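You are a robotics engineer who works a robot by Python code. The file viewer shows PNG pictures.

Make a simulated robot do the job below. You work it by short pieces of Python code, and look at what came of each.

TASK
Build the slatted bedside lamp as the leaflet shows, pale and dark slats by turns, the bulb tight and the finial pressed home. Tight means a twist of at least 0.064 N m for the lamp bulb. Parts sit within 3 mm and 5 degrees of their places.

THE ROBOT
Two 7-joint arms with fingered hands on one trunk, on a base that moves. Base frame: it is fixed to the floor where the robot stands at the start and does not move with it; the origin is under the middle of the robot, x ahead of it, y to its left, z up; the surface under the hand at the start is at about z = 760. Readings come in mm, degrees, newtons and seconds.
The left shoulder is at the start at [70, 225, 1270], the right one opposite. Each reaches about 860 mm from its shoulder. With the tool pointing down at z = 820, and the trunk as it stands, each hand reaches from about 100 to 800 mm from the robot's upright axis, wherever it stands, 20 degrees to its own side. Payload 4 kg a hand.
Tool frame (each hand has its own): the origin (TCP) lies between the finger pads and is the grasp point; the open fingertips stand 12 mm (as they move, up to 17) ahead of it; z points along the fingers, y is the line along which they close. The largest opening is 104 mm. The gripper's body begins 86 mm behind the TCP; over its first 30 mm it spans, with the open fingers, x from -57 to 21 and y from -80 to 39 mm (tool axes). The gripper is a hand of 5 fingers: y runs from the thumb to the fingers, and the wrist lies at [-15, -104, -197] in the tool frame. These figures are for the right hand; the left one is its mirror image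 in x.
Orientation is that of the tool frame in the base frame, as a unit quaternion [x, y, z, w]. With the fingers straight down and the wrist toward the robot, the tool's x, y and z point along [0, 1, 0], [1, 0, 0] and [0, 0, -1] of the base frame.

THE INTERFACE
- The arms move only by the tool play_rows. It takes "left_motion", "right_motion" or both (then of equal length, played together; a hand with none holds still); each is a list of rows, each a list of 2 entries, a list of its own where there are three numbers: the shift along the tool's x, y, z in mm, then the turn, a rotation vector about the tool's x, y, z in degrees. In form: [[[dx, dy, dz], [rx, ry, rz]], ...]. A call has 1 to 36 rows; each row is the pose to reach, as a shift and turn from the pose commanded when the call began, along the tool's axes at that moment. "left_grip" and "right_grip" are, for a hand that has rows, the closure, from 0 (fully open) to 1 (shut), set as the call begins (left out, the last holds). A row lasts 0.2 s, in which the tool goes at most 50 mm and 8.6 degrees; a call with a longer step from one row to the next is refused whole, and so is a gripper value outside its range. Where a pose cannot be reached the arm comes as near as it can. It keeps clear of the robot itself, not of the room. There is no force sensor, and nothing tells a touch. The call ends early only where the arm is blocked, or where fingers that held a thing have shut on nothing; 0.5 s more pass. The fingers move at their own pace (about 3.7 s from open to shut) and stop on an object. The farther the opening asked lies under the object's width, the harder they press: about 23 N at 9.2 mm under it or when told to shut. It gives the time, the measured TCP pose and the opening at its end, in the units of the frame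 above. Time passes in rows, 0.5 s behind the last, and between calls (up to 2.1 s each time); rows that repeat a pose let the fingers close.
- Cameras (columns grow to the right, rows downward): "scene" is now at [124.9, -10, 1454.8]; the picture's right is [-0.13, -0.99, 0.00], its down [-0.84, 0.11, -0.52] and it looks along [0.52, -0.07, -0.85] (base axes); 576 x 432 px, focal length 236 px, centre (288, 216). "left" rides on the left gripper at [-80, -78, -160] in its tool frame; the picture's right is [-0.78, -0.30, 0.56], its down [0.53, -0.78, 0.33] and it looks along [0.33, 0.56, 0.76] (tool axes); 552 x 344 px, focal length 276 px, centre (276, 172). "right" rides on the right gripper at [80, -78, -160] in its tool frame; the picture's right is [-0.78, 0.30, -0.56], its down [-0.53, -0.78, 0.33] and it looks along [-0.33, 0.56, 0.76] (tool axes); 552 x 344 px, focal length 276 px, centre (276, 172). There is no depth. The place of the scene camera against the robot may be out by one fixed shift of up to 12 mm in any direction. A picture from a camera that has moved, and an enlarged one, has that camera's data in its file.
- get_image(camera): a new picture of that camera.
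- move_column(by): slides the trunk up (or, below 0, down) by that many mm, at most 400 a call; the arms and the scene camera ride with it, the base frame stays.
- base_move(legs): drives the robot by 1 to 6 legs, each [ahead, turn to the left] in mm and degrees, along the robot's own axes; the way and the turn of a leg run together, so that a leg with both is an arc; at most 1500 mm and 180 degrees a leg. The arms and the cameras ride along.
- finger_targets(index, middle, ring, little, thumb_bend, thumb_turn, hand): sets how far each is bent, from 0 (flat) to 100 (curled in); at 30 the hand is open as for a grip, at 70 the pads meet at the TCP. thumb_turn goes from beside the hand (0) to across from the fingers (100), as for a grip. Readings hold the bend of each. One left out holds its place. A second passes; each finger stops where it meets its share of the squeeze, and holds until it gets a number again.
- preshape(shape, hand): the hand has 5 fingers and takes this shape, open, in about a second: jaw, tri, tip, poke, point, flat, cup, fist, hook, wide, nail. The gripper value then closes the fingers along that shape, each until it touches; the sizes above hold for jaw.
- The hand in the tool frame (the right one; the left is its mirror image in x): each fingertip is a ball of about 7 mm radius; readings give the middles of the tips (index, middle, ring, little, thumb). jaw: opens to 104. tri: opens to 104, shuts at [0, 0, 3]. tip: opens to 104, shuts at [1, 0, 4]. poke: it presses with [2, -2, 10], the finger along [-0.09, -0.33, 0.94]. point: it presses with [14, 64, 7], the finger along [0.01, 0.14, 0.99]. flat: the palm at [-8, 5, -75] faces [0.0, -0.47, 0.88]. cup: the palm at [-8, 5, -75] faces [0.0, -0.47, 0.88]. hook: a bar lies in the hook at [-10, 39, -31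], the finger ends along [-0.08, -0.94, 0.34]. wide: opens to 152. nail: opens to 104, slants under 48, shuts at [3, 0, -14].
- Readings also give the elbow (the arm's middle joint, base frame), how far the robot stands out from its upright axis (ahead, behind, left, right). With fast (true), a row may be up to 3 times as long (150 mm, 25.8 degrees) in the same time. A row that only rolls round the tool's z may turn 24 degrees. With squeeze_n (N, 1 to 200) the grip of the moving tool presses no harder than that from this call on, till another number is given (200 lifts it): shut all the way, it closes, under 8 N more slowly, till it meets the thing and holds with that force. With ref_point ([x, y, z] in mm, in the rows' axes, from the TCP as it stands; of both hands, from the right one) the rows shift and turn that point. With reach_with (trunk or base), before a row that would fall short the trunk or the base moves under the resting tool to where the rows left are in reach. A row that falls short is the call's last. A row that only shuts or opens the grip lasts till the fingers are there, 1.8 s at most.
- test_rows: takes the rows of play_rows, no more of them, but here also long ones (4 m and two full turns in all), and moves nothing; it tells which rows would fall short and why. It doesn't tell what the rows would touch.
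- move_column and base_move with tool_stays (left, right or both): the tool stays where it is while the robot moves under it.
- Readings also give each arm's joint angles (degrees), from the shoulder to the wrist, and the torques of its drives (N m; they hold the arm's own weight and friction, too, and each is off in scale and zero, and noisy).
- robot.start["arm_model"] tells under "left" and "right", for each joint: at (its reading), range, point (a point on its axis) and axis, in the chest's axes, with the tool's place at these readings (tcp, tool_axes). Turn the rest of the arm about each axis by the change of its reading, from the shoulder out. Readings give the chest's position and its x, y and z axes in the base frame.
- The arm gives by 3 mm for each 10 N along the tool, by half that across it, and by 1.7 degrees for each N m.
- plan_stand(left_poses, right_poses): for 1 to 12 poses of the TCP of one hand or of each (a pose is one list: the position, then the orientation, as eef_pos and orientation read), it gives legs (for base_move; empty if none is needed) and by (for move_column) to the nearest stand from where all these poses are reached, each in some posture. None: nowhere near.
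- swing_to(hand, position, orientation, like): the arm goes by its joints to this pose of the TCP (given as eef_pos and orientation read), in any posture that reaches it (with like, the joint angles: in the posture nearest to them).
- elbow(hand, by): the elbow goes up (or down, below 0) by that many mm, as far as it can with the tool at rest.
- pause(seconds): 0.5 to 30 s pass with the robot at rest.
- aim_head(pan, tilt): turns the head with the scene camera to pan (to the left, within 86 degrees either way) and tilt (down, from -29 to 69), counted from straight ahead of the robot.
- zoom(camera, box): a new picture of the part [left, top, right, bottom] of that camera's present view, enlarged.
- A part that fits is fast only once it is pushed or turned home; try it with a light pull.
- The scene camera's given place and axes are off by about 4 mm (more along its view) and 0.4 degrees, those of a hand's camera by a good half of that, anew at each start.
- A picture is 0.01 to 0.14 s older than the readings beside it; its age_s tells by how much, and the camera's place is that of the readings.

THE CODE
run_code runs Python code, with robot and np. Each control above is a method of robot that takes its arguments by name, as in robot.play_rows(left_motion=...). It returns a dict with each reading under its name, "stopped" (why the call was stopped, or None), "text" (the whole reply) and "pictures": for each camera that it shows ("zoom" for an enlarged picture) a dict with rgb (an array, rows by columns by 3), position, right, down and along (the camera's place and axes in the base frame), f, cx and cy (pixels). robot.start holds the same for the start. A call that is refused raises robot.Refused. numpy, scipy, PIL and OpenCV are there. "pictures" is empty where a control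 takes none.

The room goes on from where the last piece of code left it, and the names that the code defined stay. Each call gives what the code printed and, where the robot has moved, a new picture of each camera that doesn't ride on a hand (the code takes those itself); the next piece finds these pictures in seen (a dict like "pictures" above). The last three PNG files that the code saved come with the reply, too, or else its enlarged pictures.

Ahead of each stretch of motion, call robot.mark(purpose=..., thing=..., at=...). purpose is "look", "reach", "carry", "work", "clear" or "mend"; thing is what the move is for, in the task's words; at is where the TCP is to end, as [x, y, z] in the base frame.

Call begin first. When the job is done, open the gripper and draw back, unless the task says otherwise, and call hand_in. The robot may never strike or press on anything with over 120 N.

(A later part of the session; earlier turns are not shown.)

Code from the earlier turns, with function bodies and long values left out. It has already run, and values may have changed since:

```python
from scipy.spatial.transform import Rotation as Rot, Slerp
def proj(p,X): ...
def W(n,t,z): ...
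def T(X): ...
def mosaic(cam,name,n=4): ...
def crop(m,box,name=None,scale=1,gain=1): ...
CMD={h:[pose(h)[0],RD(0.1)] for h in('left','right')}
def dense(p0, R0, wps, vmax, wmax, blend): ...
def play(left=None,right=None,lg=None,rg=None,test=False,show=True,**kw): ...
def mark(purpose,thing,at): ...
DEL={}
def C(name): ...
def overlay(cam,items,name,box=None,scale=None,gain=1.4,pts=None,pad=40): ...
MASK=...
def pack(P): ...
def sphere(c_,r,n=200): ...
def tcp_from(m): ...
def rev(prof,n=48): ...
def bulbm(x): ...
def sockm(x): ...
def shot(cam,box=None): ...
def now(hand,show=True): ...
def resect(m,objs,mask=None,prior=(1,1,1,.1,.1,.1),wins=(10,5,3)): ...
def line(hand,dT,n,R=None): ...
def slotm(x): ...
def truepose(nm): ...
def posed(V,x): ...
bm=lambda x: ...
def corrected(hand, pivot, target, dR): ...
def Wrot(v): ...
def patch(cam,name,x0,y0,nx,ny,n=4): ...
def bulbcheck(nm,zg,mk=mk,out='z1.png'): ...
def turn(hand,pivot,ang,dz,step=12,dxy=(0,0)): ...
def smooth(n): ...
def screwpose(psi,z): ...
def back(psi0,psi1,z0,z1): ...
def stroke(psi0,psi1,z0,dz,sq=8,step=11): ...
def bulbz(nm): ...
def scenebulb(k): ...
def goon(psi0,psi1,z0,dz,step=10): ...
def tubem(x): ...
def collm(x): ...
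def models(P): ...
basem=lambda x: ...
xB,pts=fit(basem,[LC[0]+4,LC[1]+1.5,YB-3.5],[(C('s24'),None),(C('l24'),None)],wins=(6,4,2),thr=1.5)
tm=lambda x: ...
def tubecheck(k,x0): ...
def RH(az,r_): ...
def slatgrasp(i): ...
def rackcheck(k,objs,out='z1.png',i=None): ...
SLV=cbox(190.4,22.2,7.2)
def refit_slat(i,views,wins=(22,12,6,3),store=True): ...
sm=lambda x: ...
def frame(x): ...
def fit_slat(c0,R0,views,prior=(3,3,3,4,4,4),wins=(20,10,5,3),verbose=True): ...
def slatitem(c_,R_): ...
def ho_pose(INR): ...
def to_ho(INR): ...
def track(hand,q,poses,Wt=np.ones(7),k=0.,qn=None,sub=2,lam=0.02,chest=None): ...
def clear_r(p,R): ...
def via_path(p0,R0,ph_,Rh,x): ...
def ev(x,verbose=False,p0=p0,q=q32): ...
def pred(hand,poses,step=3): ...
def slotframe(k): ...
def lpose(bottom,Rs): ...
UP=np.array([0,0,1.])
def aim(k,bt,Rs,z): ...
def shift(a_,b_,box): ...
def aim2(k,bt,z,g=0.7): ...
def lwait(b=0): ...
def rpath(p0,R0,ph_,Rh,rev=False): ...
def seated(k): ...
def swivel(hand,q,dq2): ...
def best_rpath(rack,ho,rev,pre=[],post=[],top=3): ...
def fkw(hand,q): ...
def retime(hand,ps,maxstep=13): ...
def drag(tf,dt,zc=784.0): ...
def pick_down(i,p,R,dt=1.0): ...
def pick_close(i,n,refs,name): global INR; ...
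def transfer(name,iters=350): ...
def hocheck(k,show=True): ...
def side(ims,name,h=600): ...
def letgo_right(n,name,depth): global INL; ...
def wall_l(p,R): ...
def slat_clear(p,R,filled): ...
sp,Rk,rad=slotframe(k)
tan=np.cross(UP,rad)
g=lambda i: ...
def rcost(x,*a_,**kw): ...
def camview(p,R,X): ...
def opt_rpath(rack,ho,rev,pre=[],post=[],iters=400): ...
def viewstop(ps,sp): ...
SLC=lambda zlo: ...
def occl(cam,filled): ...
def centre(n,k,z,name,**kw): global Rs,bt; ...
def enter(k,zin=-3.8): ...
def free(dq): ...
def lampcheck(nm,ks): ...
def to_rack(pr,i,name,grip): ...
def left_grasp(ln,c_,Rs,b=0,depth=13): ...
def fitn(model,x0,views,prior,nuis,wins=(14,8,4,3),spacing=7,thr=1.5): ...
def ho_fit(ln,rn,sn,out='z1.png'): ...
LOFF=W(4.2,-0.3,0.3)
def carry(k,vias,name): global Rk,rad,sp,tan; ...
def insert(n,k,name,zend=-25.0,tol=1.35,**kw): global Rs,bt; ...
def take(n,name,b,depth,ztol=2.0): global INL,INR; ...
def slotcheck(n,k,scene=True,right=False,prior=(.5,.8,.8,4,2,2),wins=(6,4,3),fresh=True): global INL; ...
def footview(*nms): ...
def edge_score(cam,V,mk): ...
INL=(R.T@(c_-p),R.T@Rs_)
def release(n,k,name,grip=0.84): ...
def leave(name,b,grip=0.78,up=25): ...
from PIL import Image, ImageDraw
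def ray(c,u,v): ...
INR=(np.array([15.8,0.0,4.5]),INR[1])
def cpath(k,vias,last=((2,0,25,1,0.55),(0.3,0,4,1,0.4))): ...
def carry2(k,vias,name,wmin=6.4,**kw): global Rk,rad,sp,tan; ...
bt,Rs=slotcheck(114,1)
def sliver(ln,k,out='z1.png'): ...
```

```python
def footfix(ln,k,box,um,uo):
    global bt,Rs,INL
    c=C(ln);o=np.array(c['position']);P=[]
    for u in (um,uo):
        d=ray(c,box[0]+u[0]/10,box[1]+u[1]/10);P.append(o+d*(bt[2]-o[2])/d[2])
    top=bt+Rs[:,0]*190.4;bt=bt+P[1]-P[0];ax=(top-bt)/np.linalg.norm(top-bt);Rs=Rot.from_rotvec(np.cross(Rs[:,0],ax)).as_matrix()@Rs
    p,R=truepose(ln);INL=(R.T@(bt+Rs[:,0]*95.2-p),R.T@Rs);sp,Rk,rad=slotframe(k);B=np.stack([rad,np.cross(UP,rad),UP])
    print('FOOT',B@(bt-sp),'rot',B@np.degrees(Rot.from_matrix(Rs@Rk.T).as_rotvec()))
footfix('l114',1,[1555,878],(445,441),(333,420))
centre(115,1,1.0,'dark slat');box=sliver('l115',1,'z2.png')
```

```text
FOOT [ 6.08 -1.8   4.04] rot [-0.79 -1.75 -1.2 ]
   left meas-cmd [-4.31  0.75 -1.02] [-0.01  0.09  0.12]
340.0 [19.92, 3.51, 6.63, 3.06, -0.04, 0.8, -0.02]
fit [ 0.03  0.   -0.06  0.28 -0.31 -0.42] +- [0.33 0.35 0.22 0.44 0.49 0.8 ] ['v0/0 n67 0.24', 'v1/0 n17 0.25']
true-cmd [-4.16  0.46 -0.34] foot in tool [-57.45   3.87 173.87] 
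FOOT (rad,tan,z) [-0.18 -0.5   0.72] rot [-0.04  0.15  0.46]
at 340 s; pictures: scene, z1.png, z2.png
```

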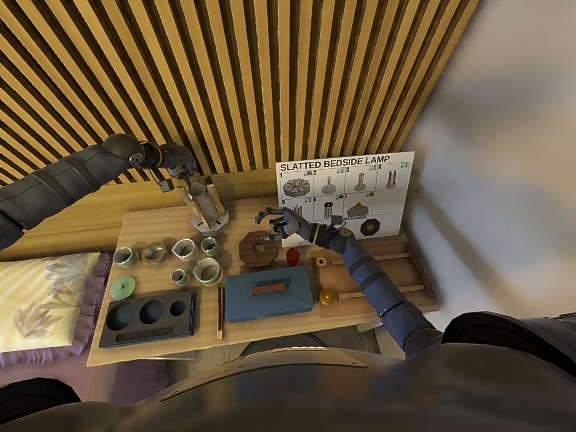

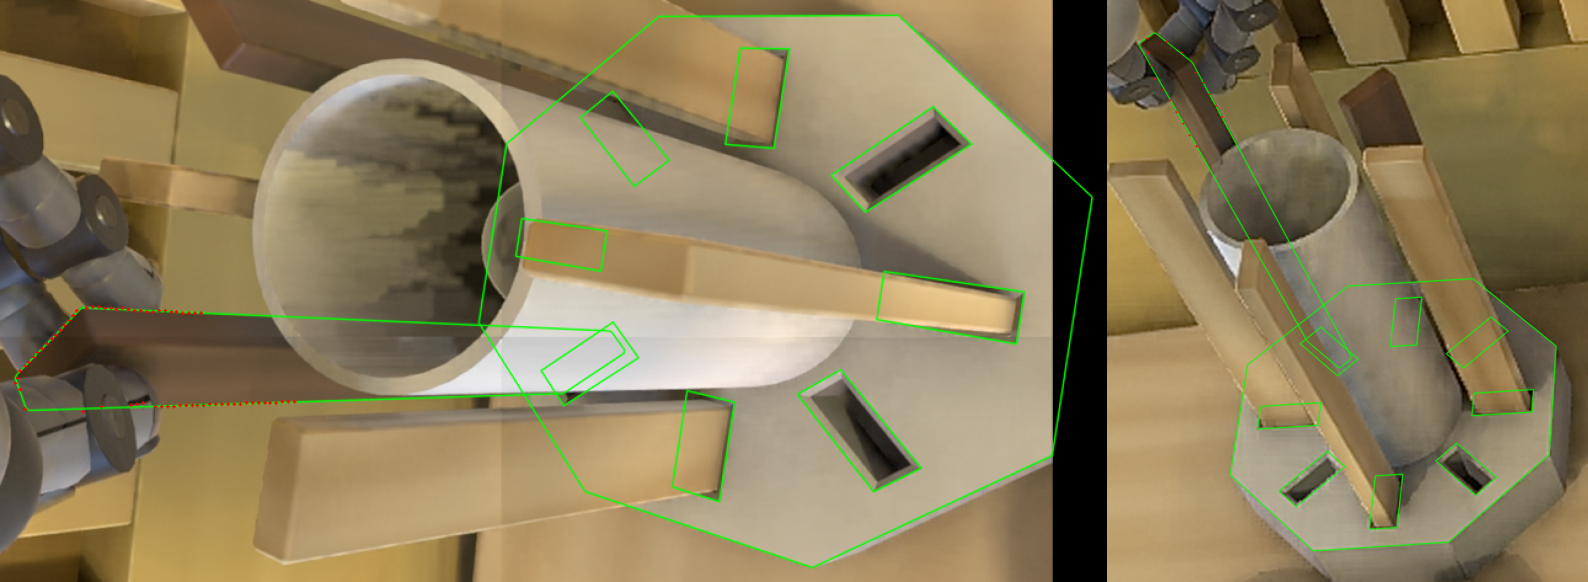

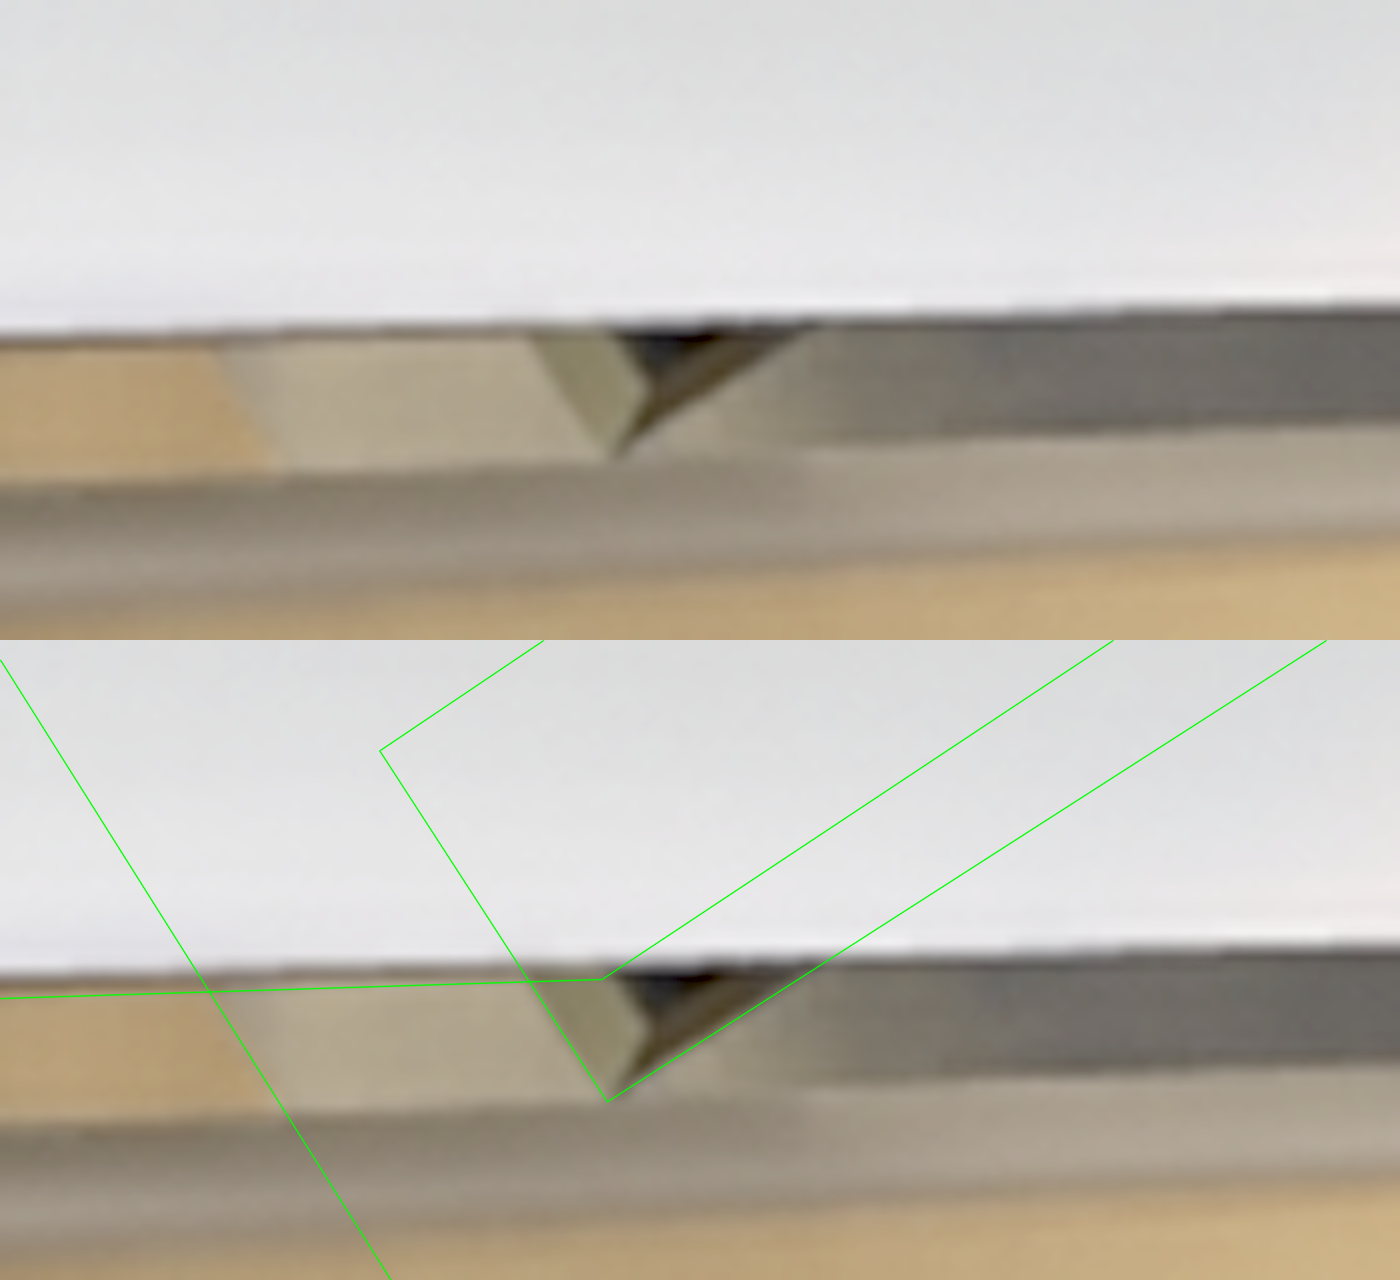

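```python
tq,dq=enter(1);bt,Rs=slotcheck(116,1);box=sliver('l116',1,'z2.png');print(free(dq))
```

```text
left meas-cmd [-4.26  0.95 -0.6 ] [-0.01  0.09  0.12]
enter dq [ 0.03 -0.7  -0.09 -0.41  0.09 -0.11 -0.06]
fit [ 0.28 -0.6  -0.27 -1.8   0.35  0.49] +- [0.31 0.36 0.22 0.34 0.39 0.72] ['v0/0 n64 0.29', 'v1/0 n16 0.28']
true-cmd [-4.07  0.9  -0.06] foot in tool [-55.32   4.66 174.26] 
FOOT (rad,tan,z) [ 2.21 -0.88 -3.23] rot [-0.42 -0.28 -1.29]
True
at 341 s; pictures: scene, z1.png, z2.png
```

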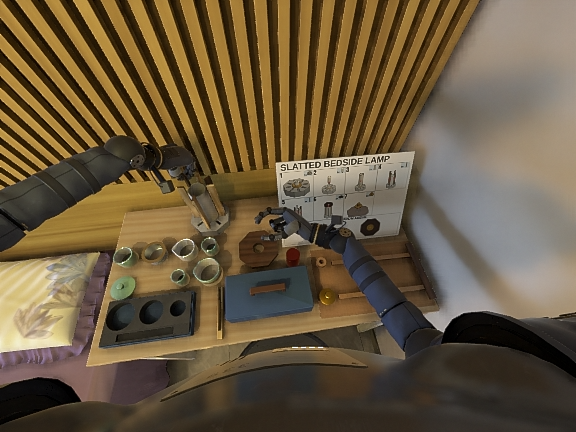

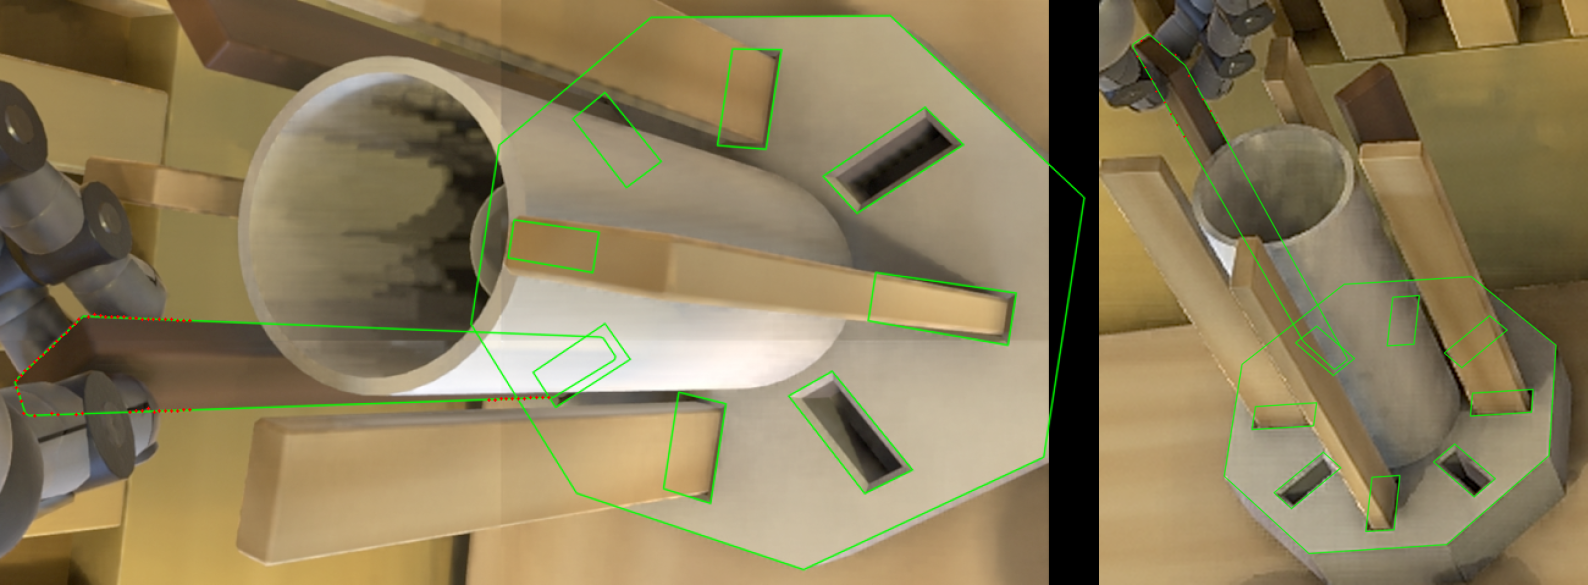

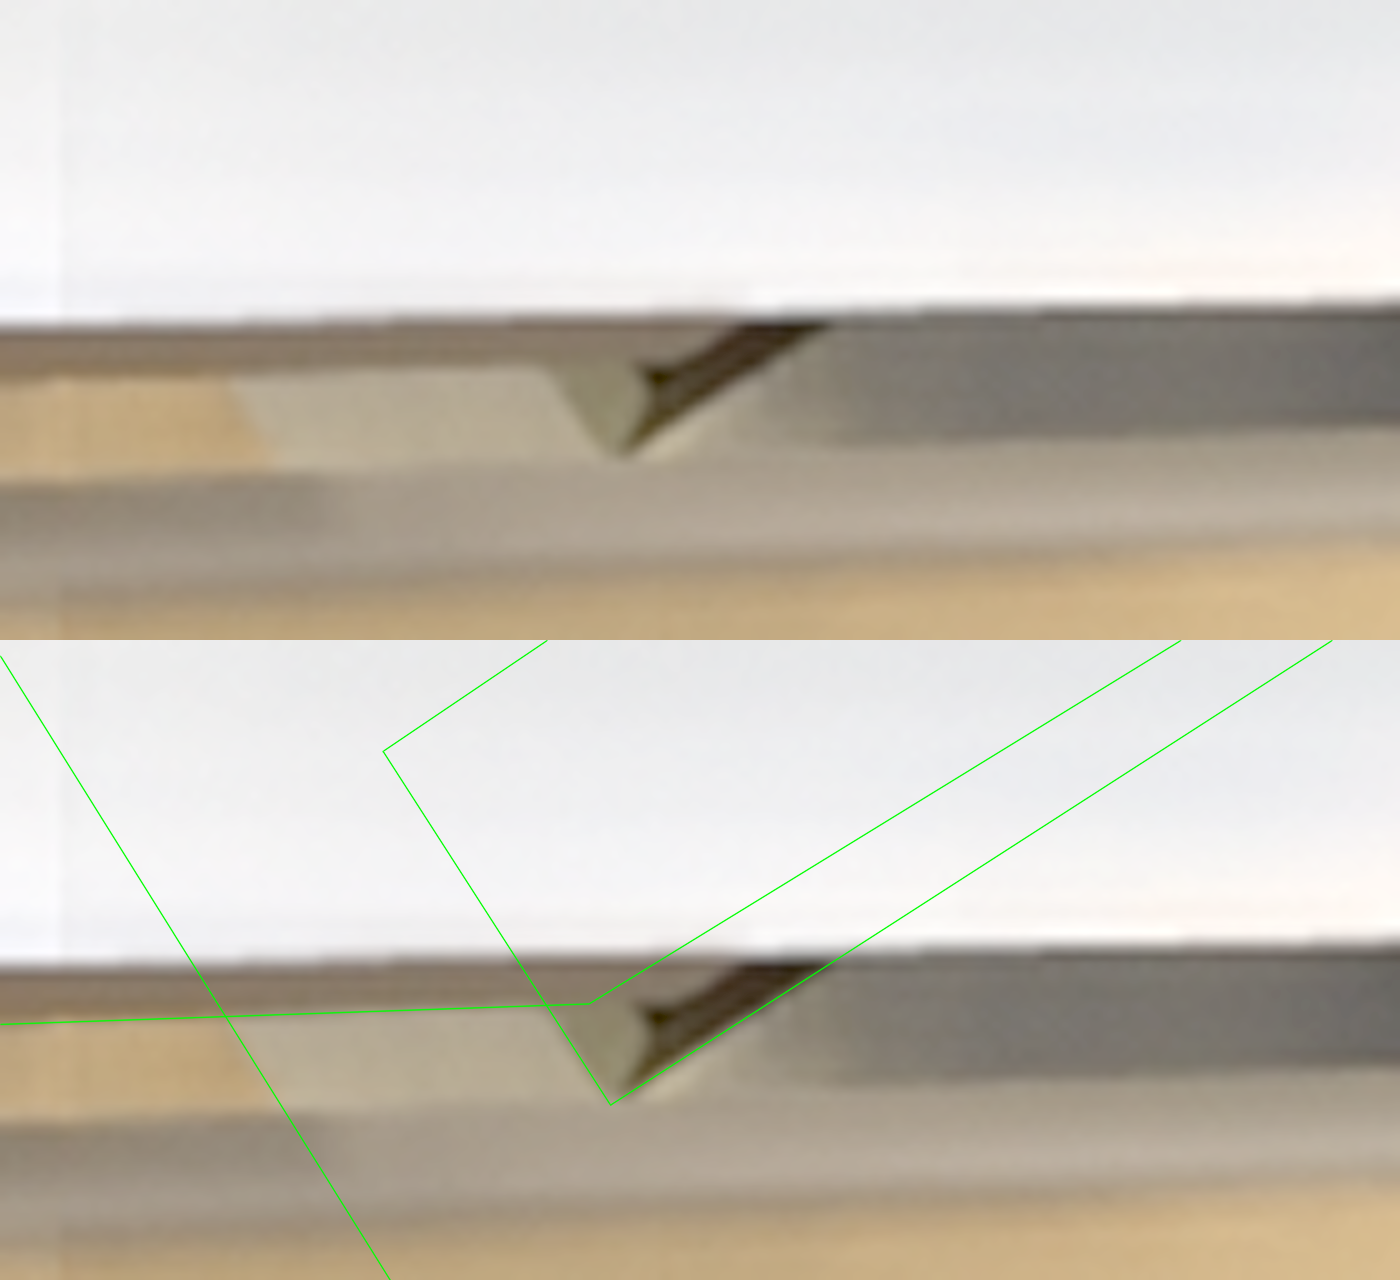

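```python
r=play(left=line('left',[0,0,-5.5],2),show=False);dq=np.array(r['left_joint torques'])-tq;print(dq,r['left_fingertips'])
assert free(dq)
release(117,1,'dark slat',grip=0.85)
```

```text
left meas-cmd [-3.2  -0.12  0.  ] [-0.01  0.09  0.12]
[-0.17 -0.69 -0.11 -0.49 -0.01 -0.05 -0.05] [[-9.5, 7.8, 4.3], [8.9, 6.8, 3.7], [25.4, -3.7, -66.1], [37.6, -5.8, -70.3], [0.2, -9.4, 2.8]]
   left meas-cmd [-3.33  0.06  0.1 ] [-0.01  0.09  0.12]
343.3 15.0 [[-8.9, 14.8, 4.4], [8.9, 14.9, 4.3], [25.9, -6.1, -57.5], [35.8, -9.2, -62.6], [-0.2, -15.9, 2.8]]
at 343 s; pictures: scene, z1.png
```

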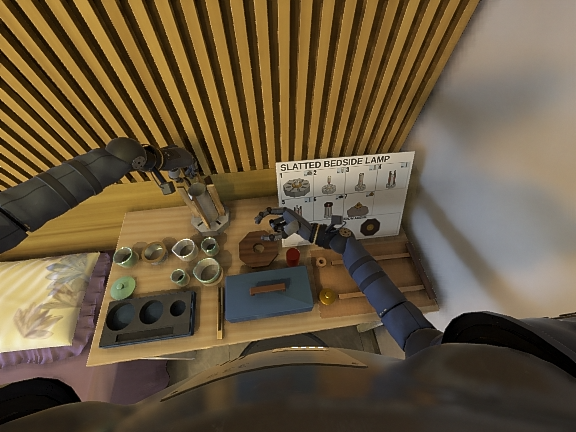

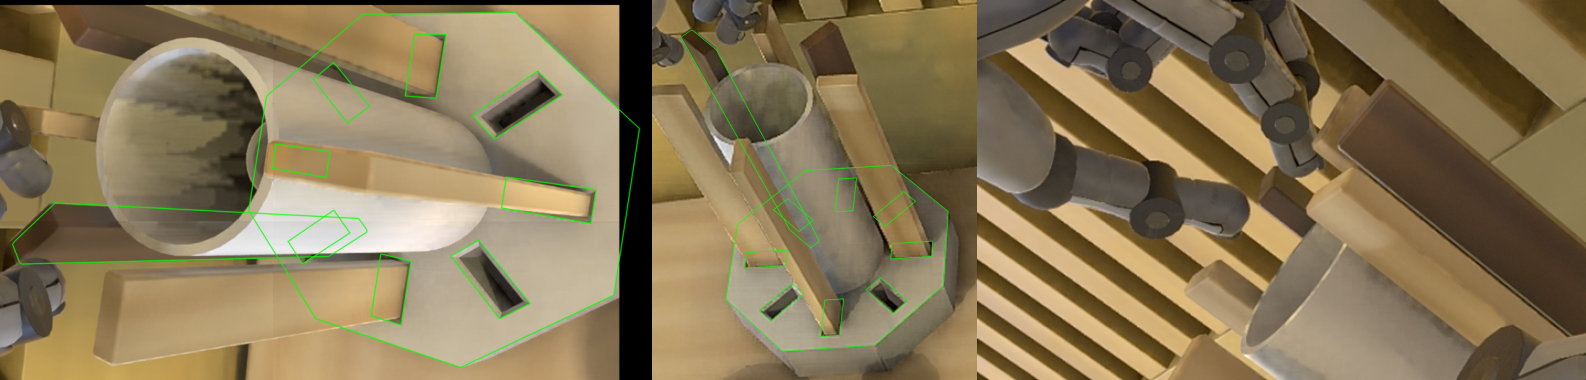

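```python
def leave(name,b,grip=0.78,up=25,back=0):
    p0,R0=CMD['left'];pw,Rw=lwait(b);sl=Slerp([0,1],Rot.from_matrix([R0,Rw]))
    pm=(p0+pw)/2;pm[2]=1075
    pl=dense(p0,R0,[(p0+UP*up+W(-back,0,0),R0,0.5),(pm,sl(0.5).as_matrix()),(pw,Rw)],35,7.6,0.8);pred('left',pl)
    n,tx=play(left=pl,test=True);assert tx.startswith('every row'),tx
    print('wall',min(wall_l(p-LOFF,R) for p,R in pl));assert min(wall_l(p-LOFF,R) for p,R in pl)>6
    mark('clear',name,pw);r=play(left=pl,lg=grip);assert not r['stopped']
leave('dark slat',0,back=8);FILLED=[4,0,6,2,7,1]
pg,Rg=slatgrasp(2); pr_next=retime('right',opt_rpath((pg+UP*40,Rg),CMD['right'],True,iters=500))
to_rack(pr_next,2,'dark slat',0.72)
p,R=rackcheck(118,[2],i=7);DEL['r118']=np.array([-0.8,-0.4,0.1,0,0,0]);vw=[(C('r118'),MASK['r2'])];print(refit_slat(2,vw));p,R=truepose('r118');print(T(p-CMD['right'][0]))
```

```text
pred left 13 elbow t 524.0 567.0 qmin [ 60.  38. -77.  82.  60. -62. -14.] qmax [ 68.  48. -74. 115.  76. -41.  -2.] step 5.0 end [ 68.  38. -75. 115.  76. -62.  -2.]
wall 7.404350967557775
t 346.4 stopped None chest [ 118.3   110.24 1350.  ]
  left T [ 558.34  130.59 1099.2 ] y [ 0.26 -0.97 -0.  ] z [-0. -0. -1.] w 21.2 q [ 69.  38. -75. 116.  77. -61.  -1.] elbow [ 442.  527. 1256.]
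  right T [559.77 125.23 952.9 ] y [0.98 0.22 0.01] z [-0.22  0.98 -0.01] w 42.7 q [  1.  11. -18.  80. 111. -50. -17.] elbow [ 216. -167. 1024.]
   left meas-cmd [-2.86  0.59  0.9 ] [-0.02  0.11  0.04]
rpath 29.6 (24, 385, -222, -278, 33, 16, np.float64(11.0), array([ -17.,   11.,  -13.,  110.,  -30., -101.,  103.])) [  0.23   0.94   4.3    6.57 907.68 958.57  15.77  13.97   7.99  -1.27 -28.76  17.99]
 pred right 28 elbow t -229.0 -170.0 qmin [ -22.   11.  -24.   81.  -29. -101.  -17.] qmax [  0.  21.   4. 125. 111. -25. 106.] step 14.0 end [-16.  12. -15. 105. -29. -98. 106.]
t 352.3 stopped None chest [ 118.43  109.96 1349.6 ]
  left T [ 558.68  130.33 1099.  ] y [ 0.26 -0.97 -0.  ] z [-0. -0. -1.] w 21.2 q [ 69.  38. -75. 116.  77. -61.  -1.] elbow [ 442.  527. 1256.]
  right T [ 427.94 -192.4   798.5 ] y [-0. -1.  0.] z [ 0.  0. -1.] w 27.4 q [-16.  12. -15. 106. -28. -98. 106.] elbow [ 118. -180. 1035.]
   right meas-cmd [ 1.26 -1.34  0.7 ] [0.   0.   0.32]
[[8.8, 22.1, 4.1], [-9.0, 21.5, 3.9], [-24.4, -7.7, -55.5], [-36.2, -9.1, -62.0], [0.2, -22.6, 2.9]]
[ 0.21 -0.81 -2.12  0.07 -0.01 -0.12] true [ 428.41 -191.53  800.11] true-cmd [ 1.74 -0.48  2.31] [0.07 0.15 0.47]
fit [ 441.16 -190.85   -0.9 ] +- [0.04 0.03 0.03] ['v0/0 n138 0.61']
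[ 441.16 -190.85   -0.9 ]
[ 1.49 -0.88 -0.15]
at 352 s; pictures: scene, z1.png
```

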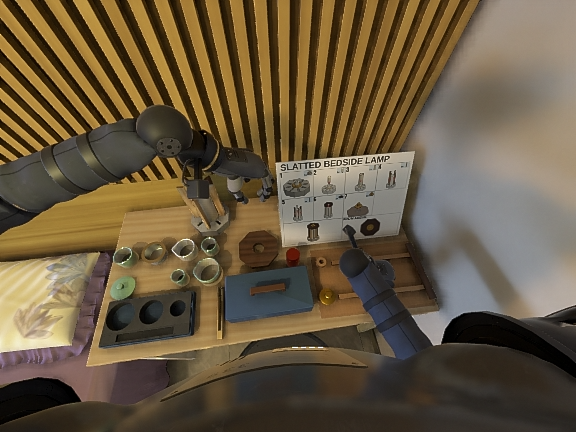

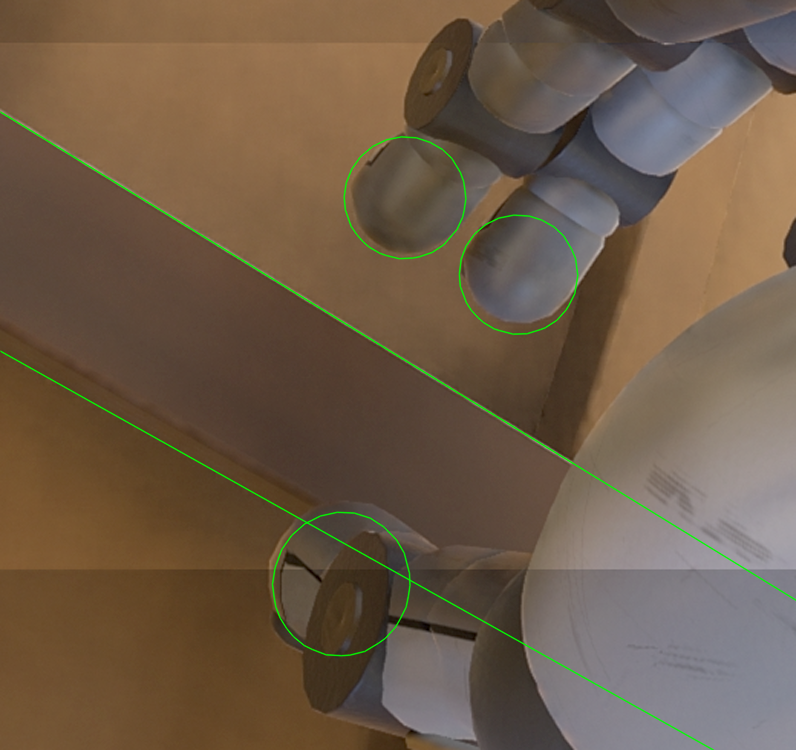

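```python
dq=pick_down(2,p,R,-0.7)
if dq[3]>-1.2:
    pick_close(2,119,[7],'dark slat')
else:
    p,R=rackcheck(119,[2],i=7)
```

```text
right meas-cmd [ 0.5  -0.92  0.45] [0.07 0.34 0.22]
dq [ 0.2  -0.83 -0.17 -0.62  0.02  0.   -0.05] [[8.8, 22.1, 4.1], [-9.0, 21.5, 3.9]]
   right meas-cmd [ 0.49 -0.82  0.45] [0.07 0.34 0.22]
17.5 [[8.7, 14.6, 4.4], [-9.1, 15.2, 3.9], [-25.3, -7.1, -62.8], [-36.1, -6.9, -69.1], [0.5, -16.9, 2.6]]
   right meas-cmd [ 1.76 -0.55  1.55] [0.07 0.34 0.22]
17.5 [[8.7, 14.6, 4.4], [-9.1, 15.2, 3.9], [-25.0, -4.3, -66.1], [-36.8, -6.7, -69.5], [0.5, -16.9, 2.6]]
[-0.98  1.13  0.56 -0.04 -0.04  0.01] true [ 426.15 -189.34  822.25] true-cmd [1.48 1.09 0.61] [0.2  0.22 0.3 ]
fit [ 1.33 -1.71 -0.79  1.74  1.28 -0.17] +- [0.15 0.26 0.62 1.19 0.32 0.14] ['v0/0 n199 0.09']
[16.36  1.29  4.59] [1.73 1.29 0.83]
at 357 s; pictures: scene, z1.png
```

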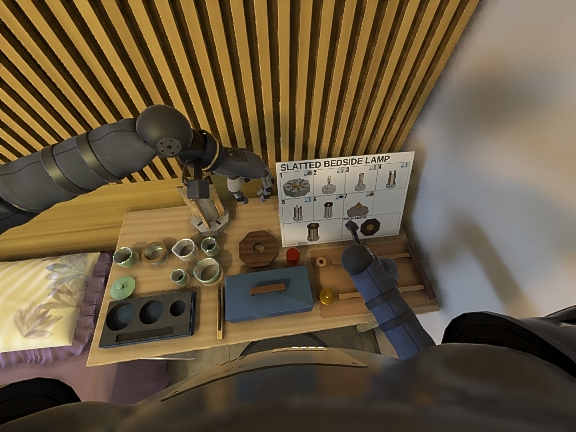

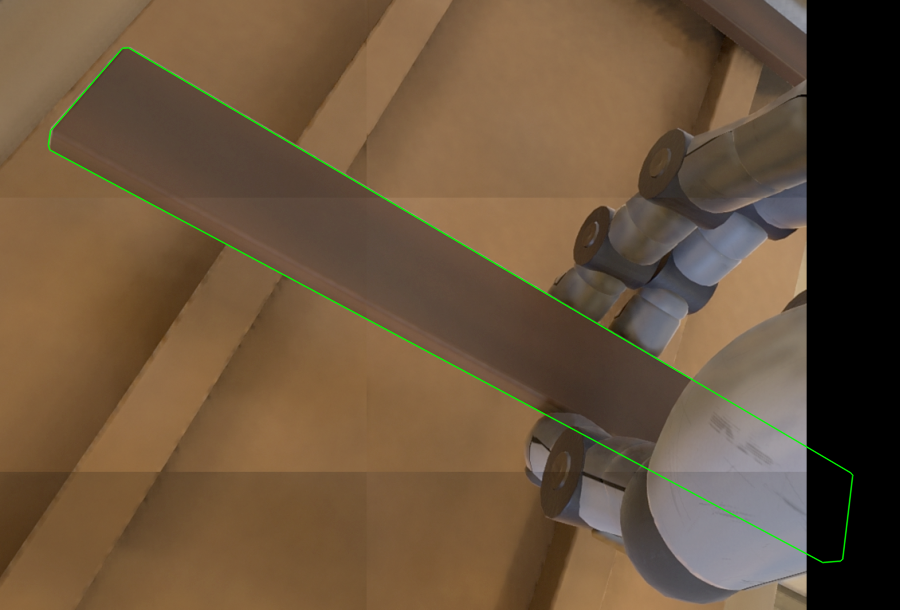

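```python
mosaic('right','r120');DEL['r120']=np.array([-0.8,-0.2,0.1,0,0,0])
INR=(np.array([16.3,0.3,4.5]),INR[1])
transfer('dark slat',400)
take(121,'dark slat',0,10,ztol=1.0)
```

```text
rpath 21.0 (22, 369, -223, -248, 25, 13, np.float64(6.0), array([ -0.,   6., -13.,  79., 106., -56., -14.])) [  0.22   0.82  22.67   7.36 857.02 928.59  -1.49  16.49   0.11  -9.59   0.49  22.42]
t 361.4 stopped None chest [ 118.81  110.92 1351.  ]
  left T [ 558.75  130.54 1099.  ] y [ 0.26 -0.97 -0.  ] z [-0. -0. -1.] w 21.2 q [ 69.  38. -75. 116.  77. -61.  -1.] elbow [ 442.  527. 1256.]
  right T [557.16 126.59 952.7 ] y [ 0.97  0.23 -0.02] z [-0.23  0.97  0.02] w 17.5 q [  1.  10. -18.  79. 111. -52. -16.] elbow [ 213. -166. 1024.]
   right meas-cmd [-0.26  0.44 -0.71] [-0.27  0.01 -0.  ]
[[8.7, 14.6, 4.4], [-9.1, 15.2, 3.9], [-25.0, -4.3, -66.1], [-36.8, -6.7, -69.5], [0.5, -16.9, 2.6]]
L true-cmd [-2.2   1.47  0.48] R true-cmd [-0.62 -0.51 -0.92]
fitn [-0.22 -0.09  2.77 -1.05 -0.81  0.02] nuis [0.  0.5 0.3] ['n112 0.34', 'n235 0.31', 'n45 0.41']
slat top [ 557.36  126.22 1063.85] axis [0.002, -0.01, 1.0]
   left meas-cmd [-3.55  0.56 -0.86] [0.07 0.3  0.19]
L true-cmd [-3.6  -0.12 -0.76] R true-cmd [-0.81 -0.9  -0.98]
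fitn [ 0.07  0.08  0.84 -0.95 -1.32  0.14] nuis [0.   1.97 0.5 ] ['n134 0.54', 'n226 0.37', 'n45 0.41']
slat top [ 557.64  122.9  1063.8 ] axis [0.006, -0.032, 0.999]
centring [ 1.64 -1.57  1.17]
   left meas-cmd [-4.73  1.14 -0.28] [0.07 0.29 0.31]
364.3 4.1 [[-8.0, 8.0, 3.7], [9.0, 8.2, 4.1], [25.1, -6.6, -58.6], [36.0, -7.9, -66.1], [-0.3, -8.6, 3.3]]
L true-cmd [-3.66  0.63 -0.51] R true-cmd [-0.8  -0.68 -0.62]
fitn [-0.25  0.04  0.44 -0.48 -0.83 -0.07] nuis [0.   1.56 0.23] ['n131 0.52', 'n205 0.38', 'n45 0.42']
slat top [ 557.71  124.37 1063.86] axis [0.007, -0.023, 1.0]
in tool [ 2.07 -1.03  3.41]
   right meas-cmd [-0.44  0.32 -0.61] [-0.4  0.1 -0. ]
366.2 3.0 [[-8.0, 8.0, 3.7], [9.0, 8.2, 4.1], [24.0, -5.6, -66.5], [36.4, -5.1, -71.1], [0.5, -10.8, 3.2]]
L true-cmd [-3.64  0.63 -0.74] R true-cmd [-0.84 -0.71 -0.89]
fitn [-0.23  2.76 -0.72  1.02 -0.22 -2.01] nuis [0.   1.63 0.32] ['n131 0.41', 'n209 0.39', 'n48 0.37']
slat top [ 558.17  124.88 1063.31] axis [0.042, -0.018, 0.999]
in tool [ 2.28 -1.46  3.73] bottom [ -3.44  -3.9  184.02]
at 366 s; pictures: scene, z1.png, z2.png, z3.png
```

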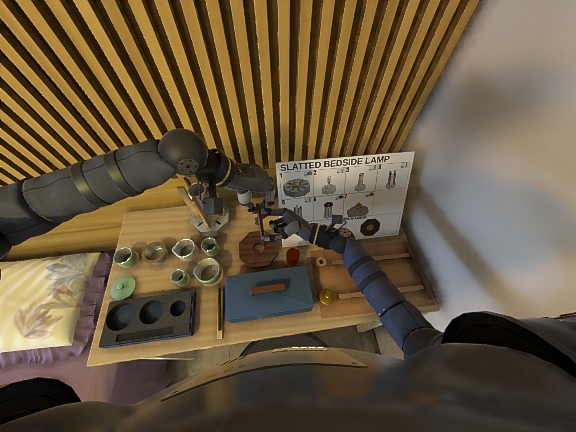

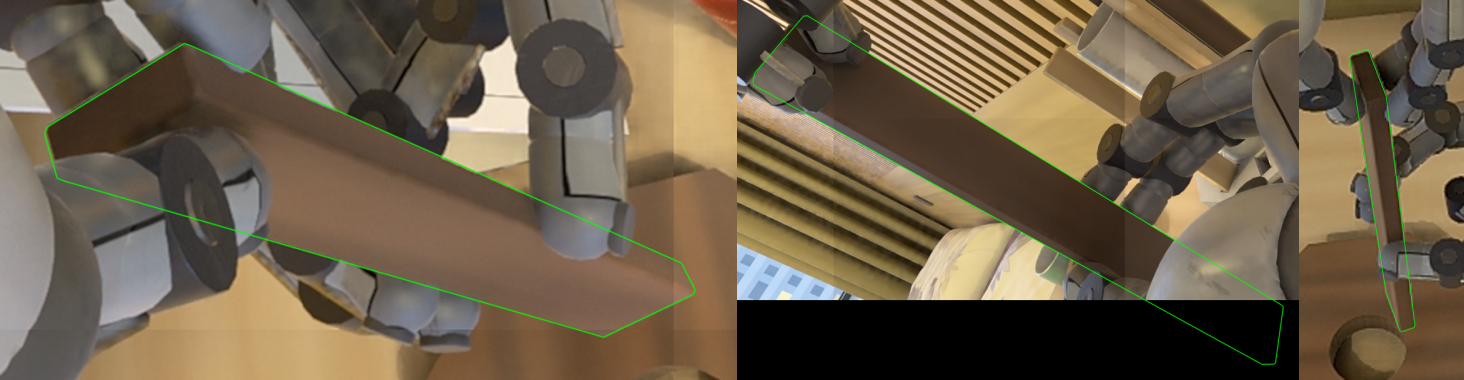

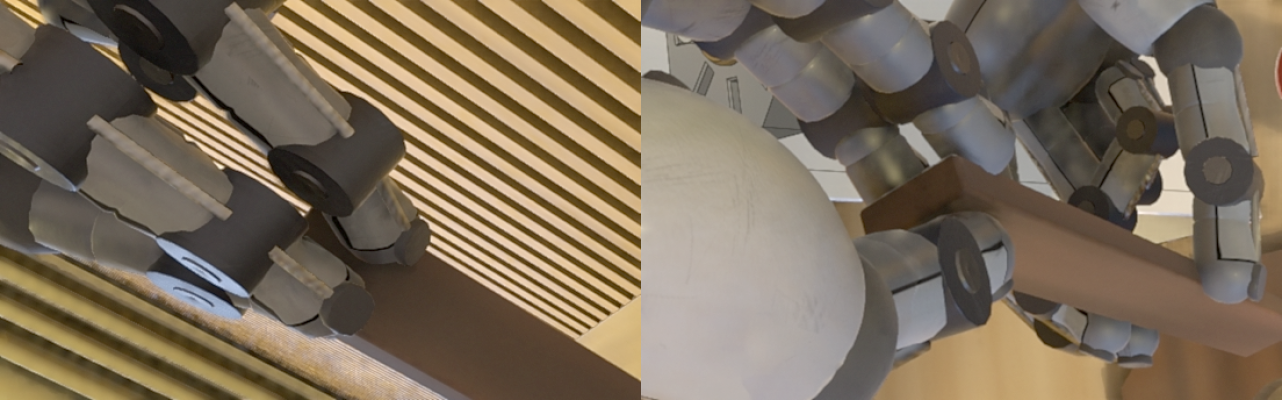

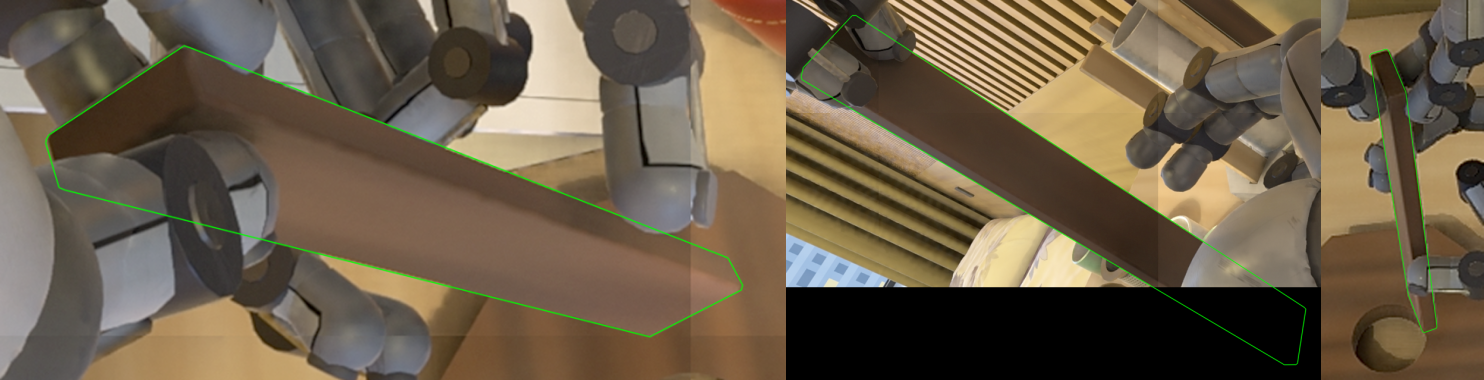

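```python
carry2(3,[(5,110,72,0.6,1),(27,50,60,0.88,0.8),(22,8,42,1,0.55)],'dark slat')
bt,Rs=slotcheck(125,3)
```

```text
pred left 27 elbow t 518.0 580.0 qmin [ 53.  37. -78.  94.  24. -98.  -4.] qmax [ 65.  51. -68. 123.  73. -57.  93.] step 8.0 end [ 53.  37. -69.  94.  24. -93.  93.]
27 [148. 144. 140. 134. 127. 118. 109.  99.  89.  82.  79.  79.  79.] [45. 39. 30. 23. 16. 13. 18. 22. 17.  9.  6.  6.  6.]
t 372.0 stopped None chest [ 119.41  109.49 1348.7 ]
  left T [698.71 349.97 981.1 ] y [0.75 0.67 0.01] z [-0.02  0.03 -1.  ] w 1.7 q [ 54.  37. -70.  95.  25. -94.  93.] elbow [ 412.  522. 1193.]
  right T [556.98 126.47 952.8 ] y [ 0.97  0.23 -0.02] z [-0.23  0.97  0.02] w 41.8 q [  1.  10. -18.  79. 111. -52. -15.] elbow [ 213. -166. 1024.]
   left meas-cmd [-3.55  1.44 -1.37] [-0.03  0.4   0.18]
1.7 [[-8.0, 8.0, 3.7], [9.1, 6.9, 3.4], [24.9, -5.4, -64.3], [36.4, -5.1, -71.1], [-0.4, -11.4, 3.0]] [18.78, 2.99, 5.7, 3.84, -0.52, -0.05, -0.06]
fit [-0.53  0.26  0.    4.19 -0.46  2.92] +- [0.28 0.14 0.15 0.4  0.16 0.07] ['v0/0 n66 0.50', 'v1/0 n59 0.67']
true-cmd [-4.31  0.66 -0.38] foot in tool [  5.4   -5.74 184.57] 
FOOT (rad,tan,z) [10.45  2.59  3.71] rot [ 0.74 -3.23  4.4 ]
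at 372 s; pictures: scene, z1.png
```

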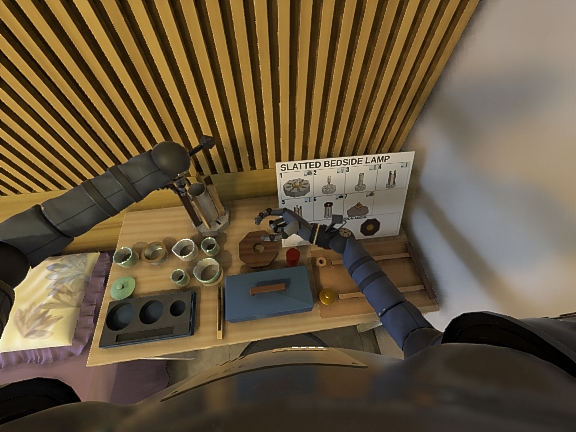

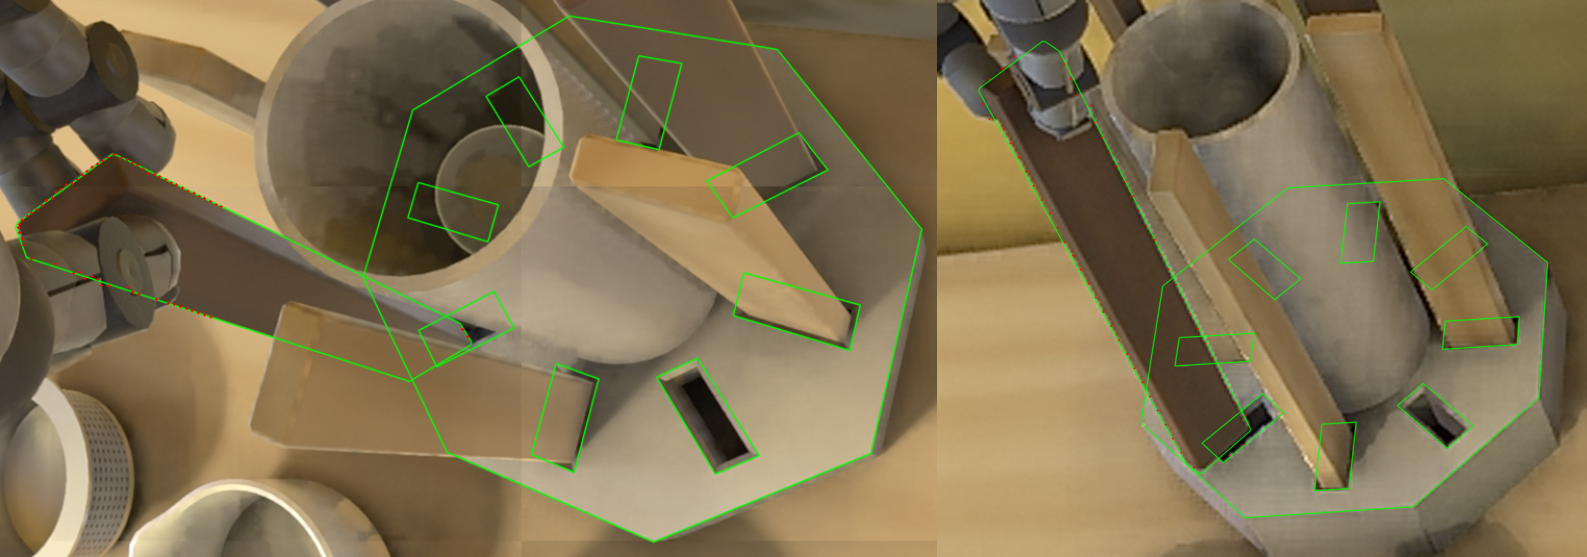

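```python
bt,Rs=slotcheck(125,3,fresh=False)
centre(126,3,1.2,'dark slat')
```

```text
fit [-0.19 -0.1   0.09  0.37  0.01 -0.05] +- [0.28 0.12 0.16 0.4  0.15 0.08] ['v0/0 n69 0.49', 'v1/0 n59 0.65']
true-cmd [-4.31  0.66 -0.38] foot in tool [  5.36  -5.61 184.76] 
FOOT (rad,tan,z) [10.42  2.46  3.51] rot [ 0.72 -3.18  4.78]
   left meas-cmd [-5.11 -1.11  0.08] [0.15 0.21 0.3 ]
372.8 [18.18, 3.33, 5.93, 3.73, -0.53, 0.04, -0.05]
fit [ 0.03  0.09  0.03 -0.7  -1.09  0.33] +- [0.29 0.14 0.17 0.39 0.14 0.09] ['v0/0 n67 0.46', 'v1/0 n40 0.69']
true-cmd [-4.43  0.21  0.1 ] foot in tool [  6.05  -9.07 184.6 ] 
FOOT (rad,tan,z) [0.55 3.26 1.96] rot [ 0.83 -0.34 -0.73]
at 373 s; pictures: scene, z1.png
```

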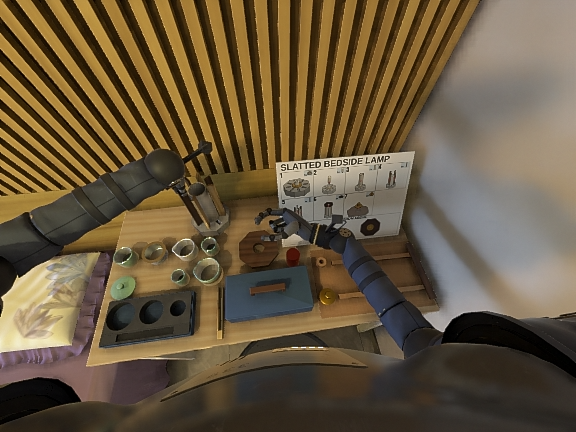

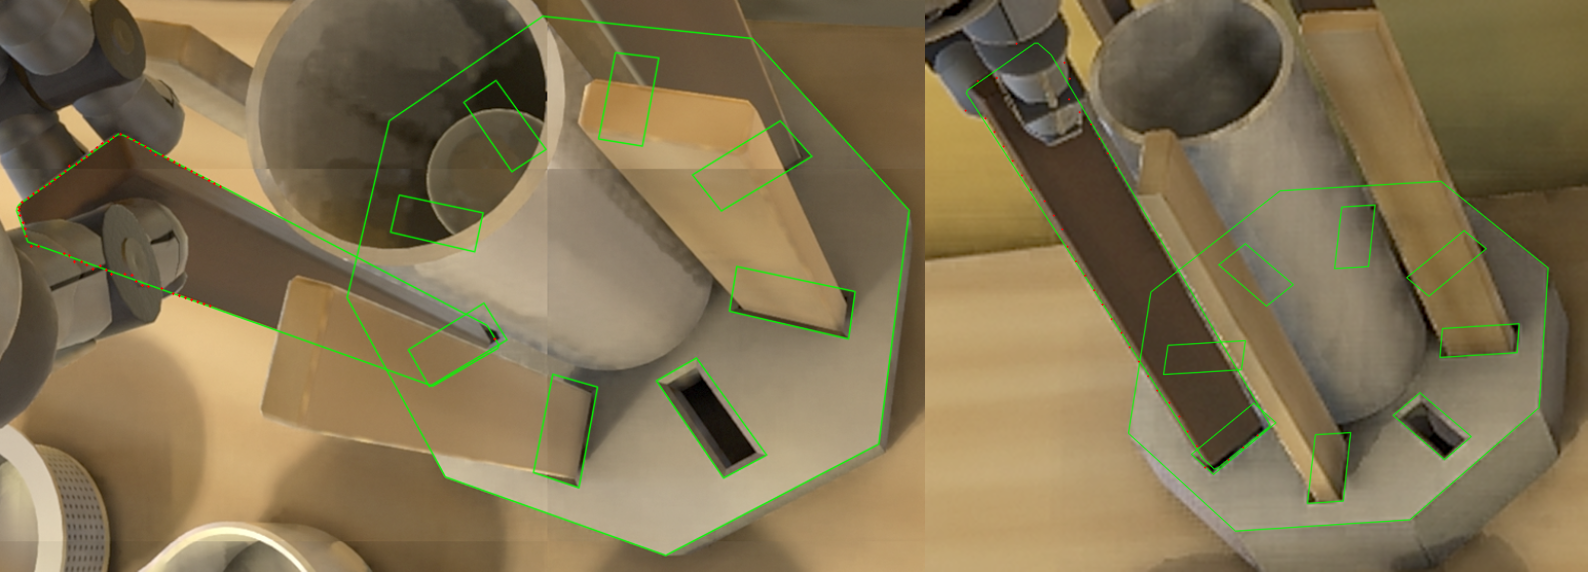

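```python
def footview2(ln,sn,k,out='z2.png'):
    sp,Rk,rad=slotframe(k);rows=[]
    for items in ([],slatitem(bt+Rs[:,0]*95.2,Rs)+basem(xB)):
        ims=[]
        for nm,h,sc in ((ln,80,3),(sn,40,6)):
            c=C(nm);u=proj(c,sp).astype(int);ims.append(overlay(c,items,None,box=[u[0]-h*3//2,u[1]-h,u[0]+h*3//2,u[1]+h],scale=sc,gain=1.7))
        rows.append(np.concatenate(ims,1))
    Image.fromarray(np.concatenate(rows,0)).save(out)
footview2('l126','s126',3)
```

```text
at 373 s; pictures: z2.png
```

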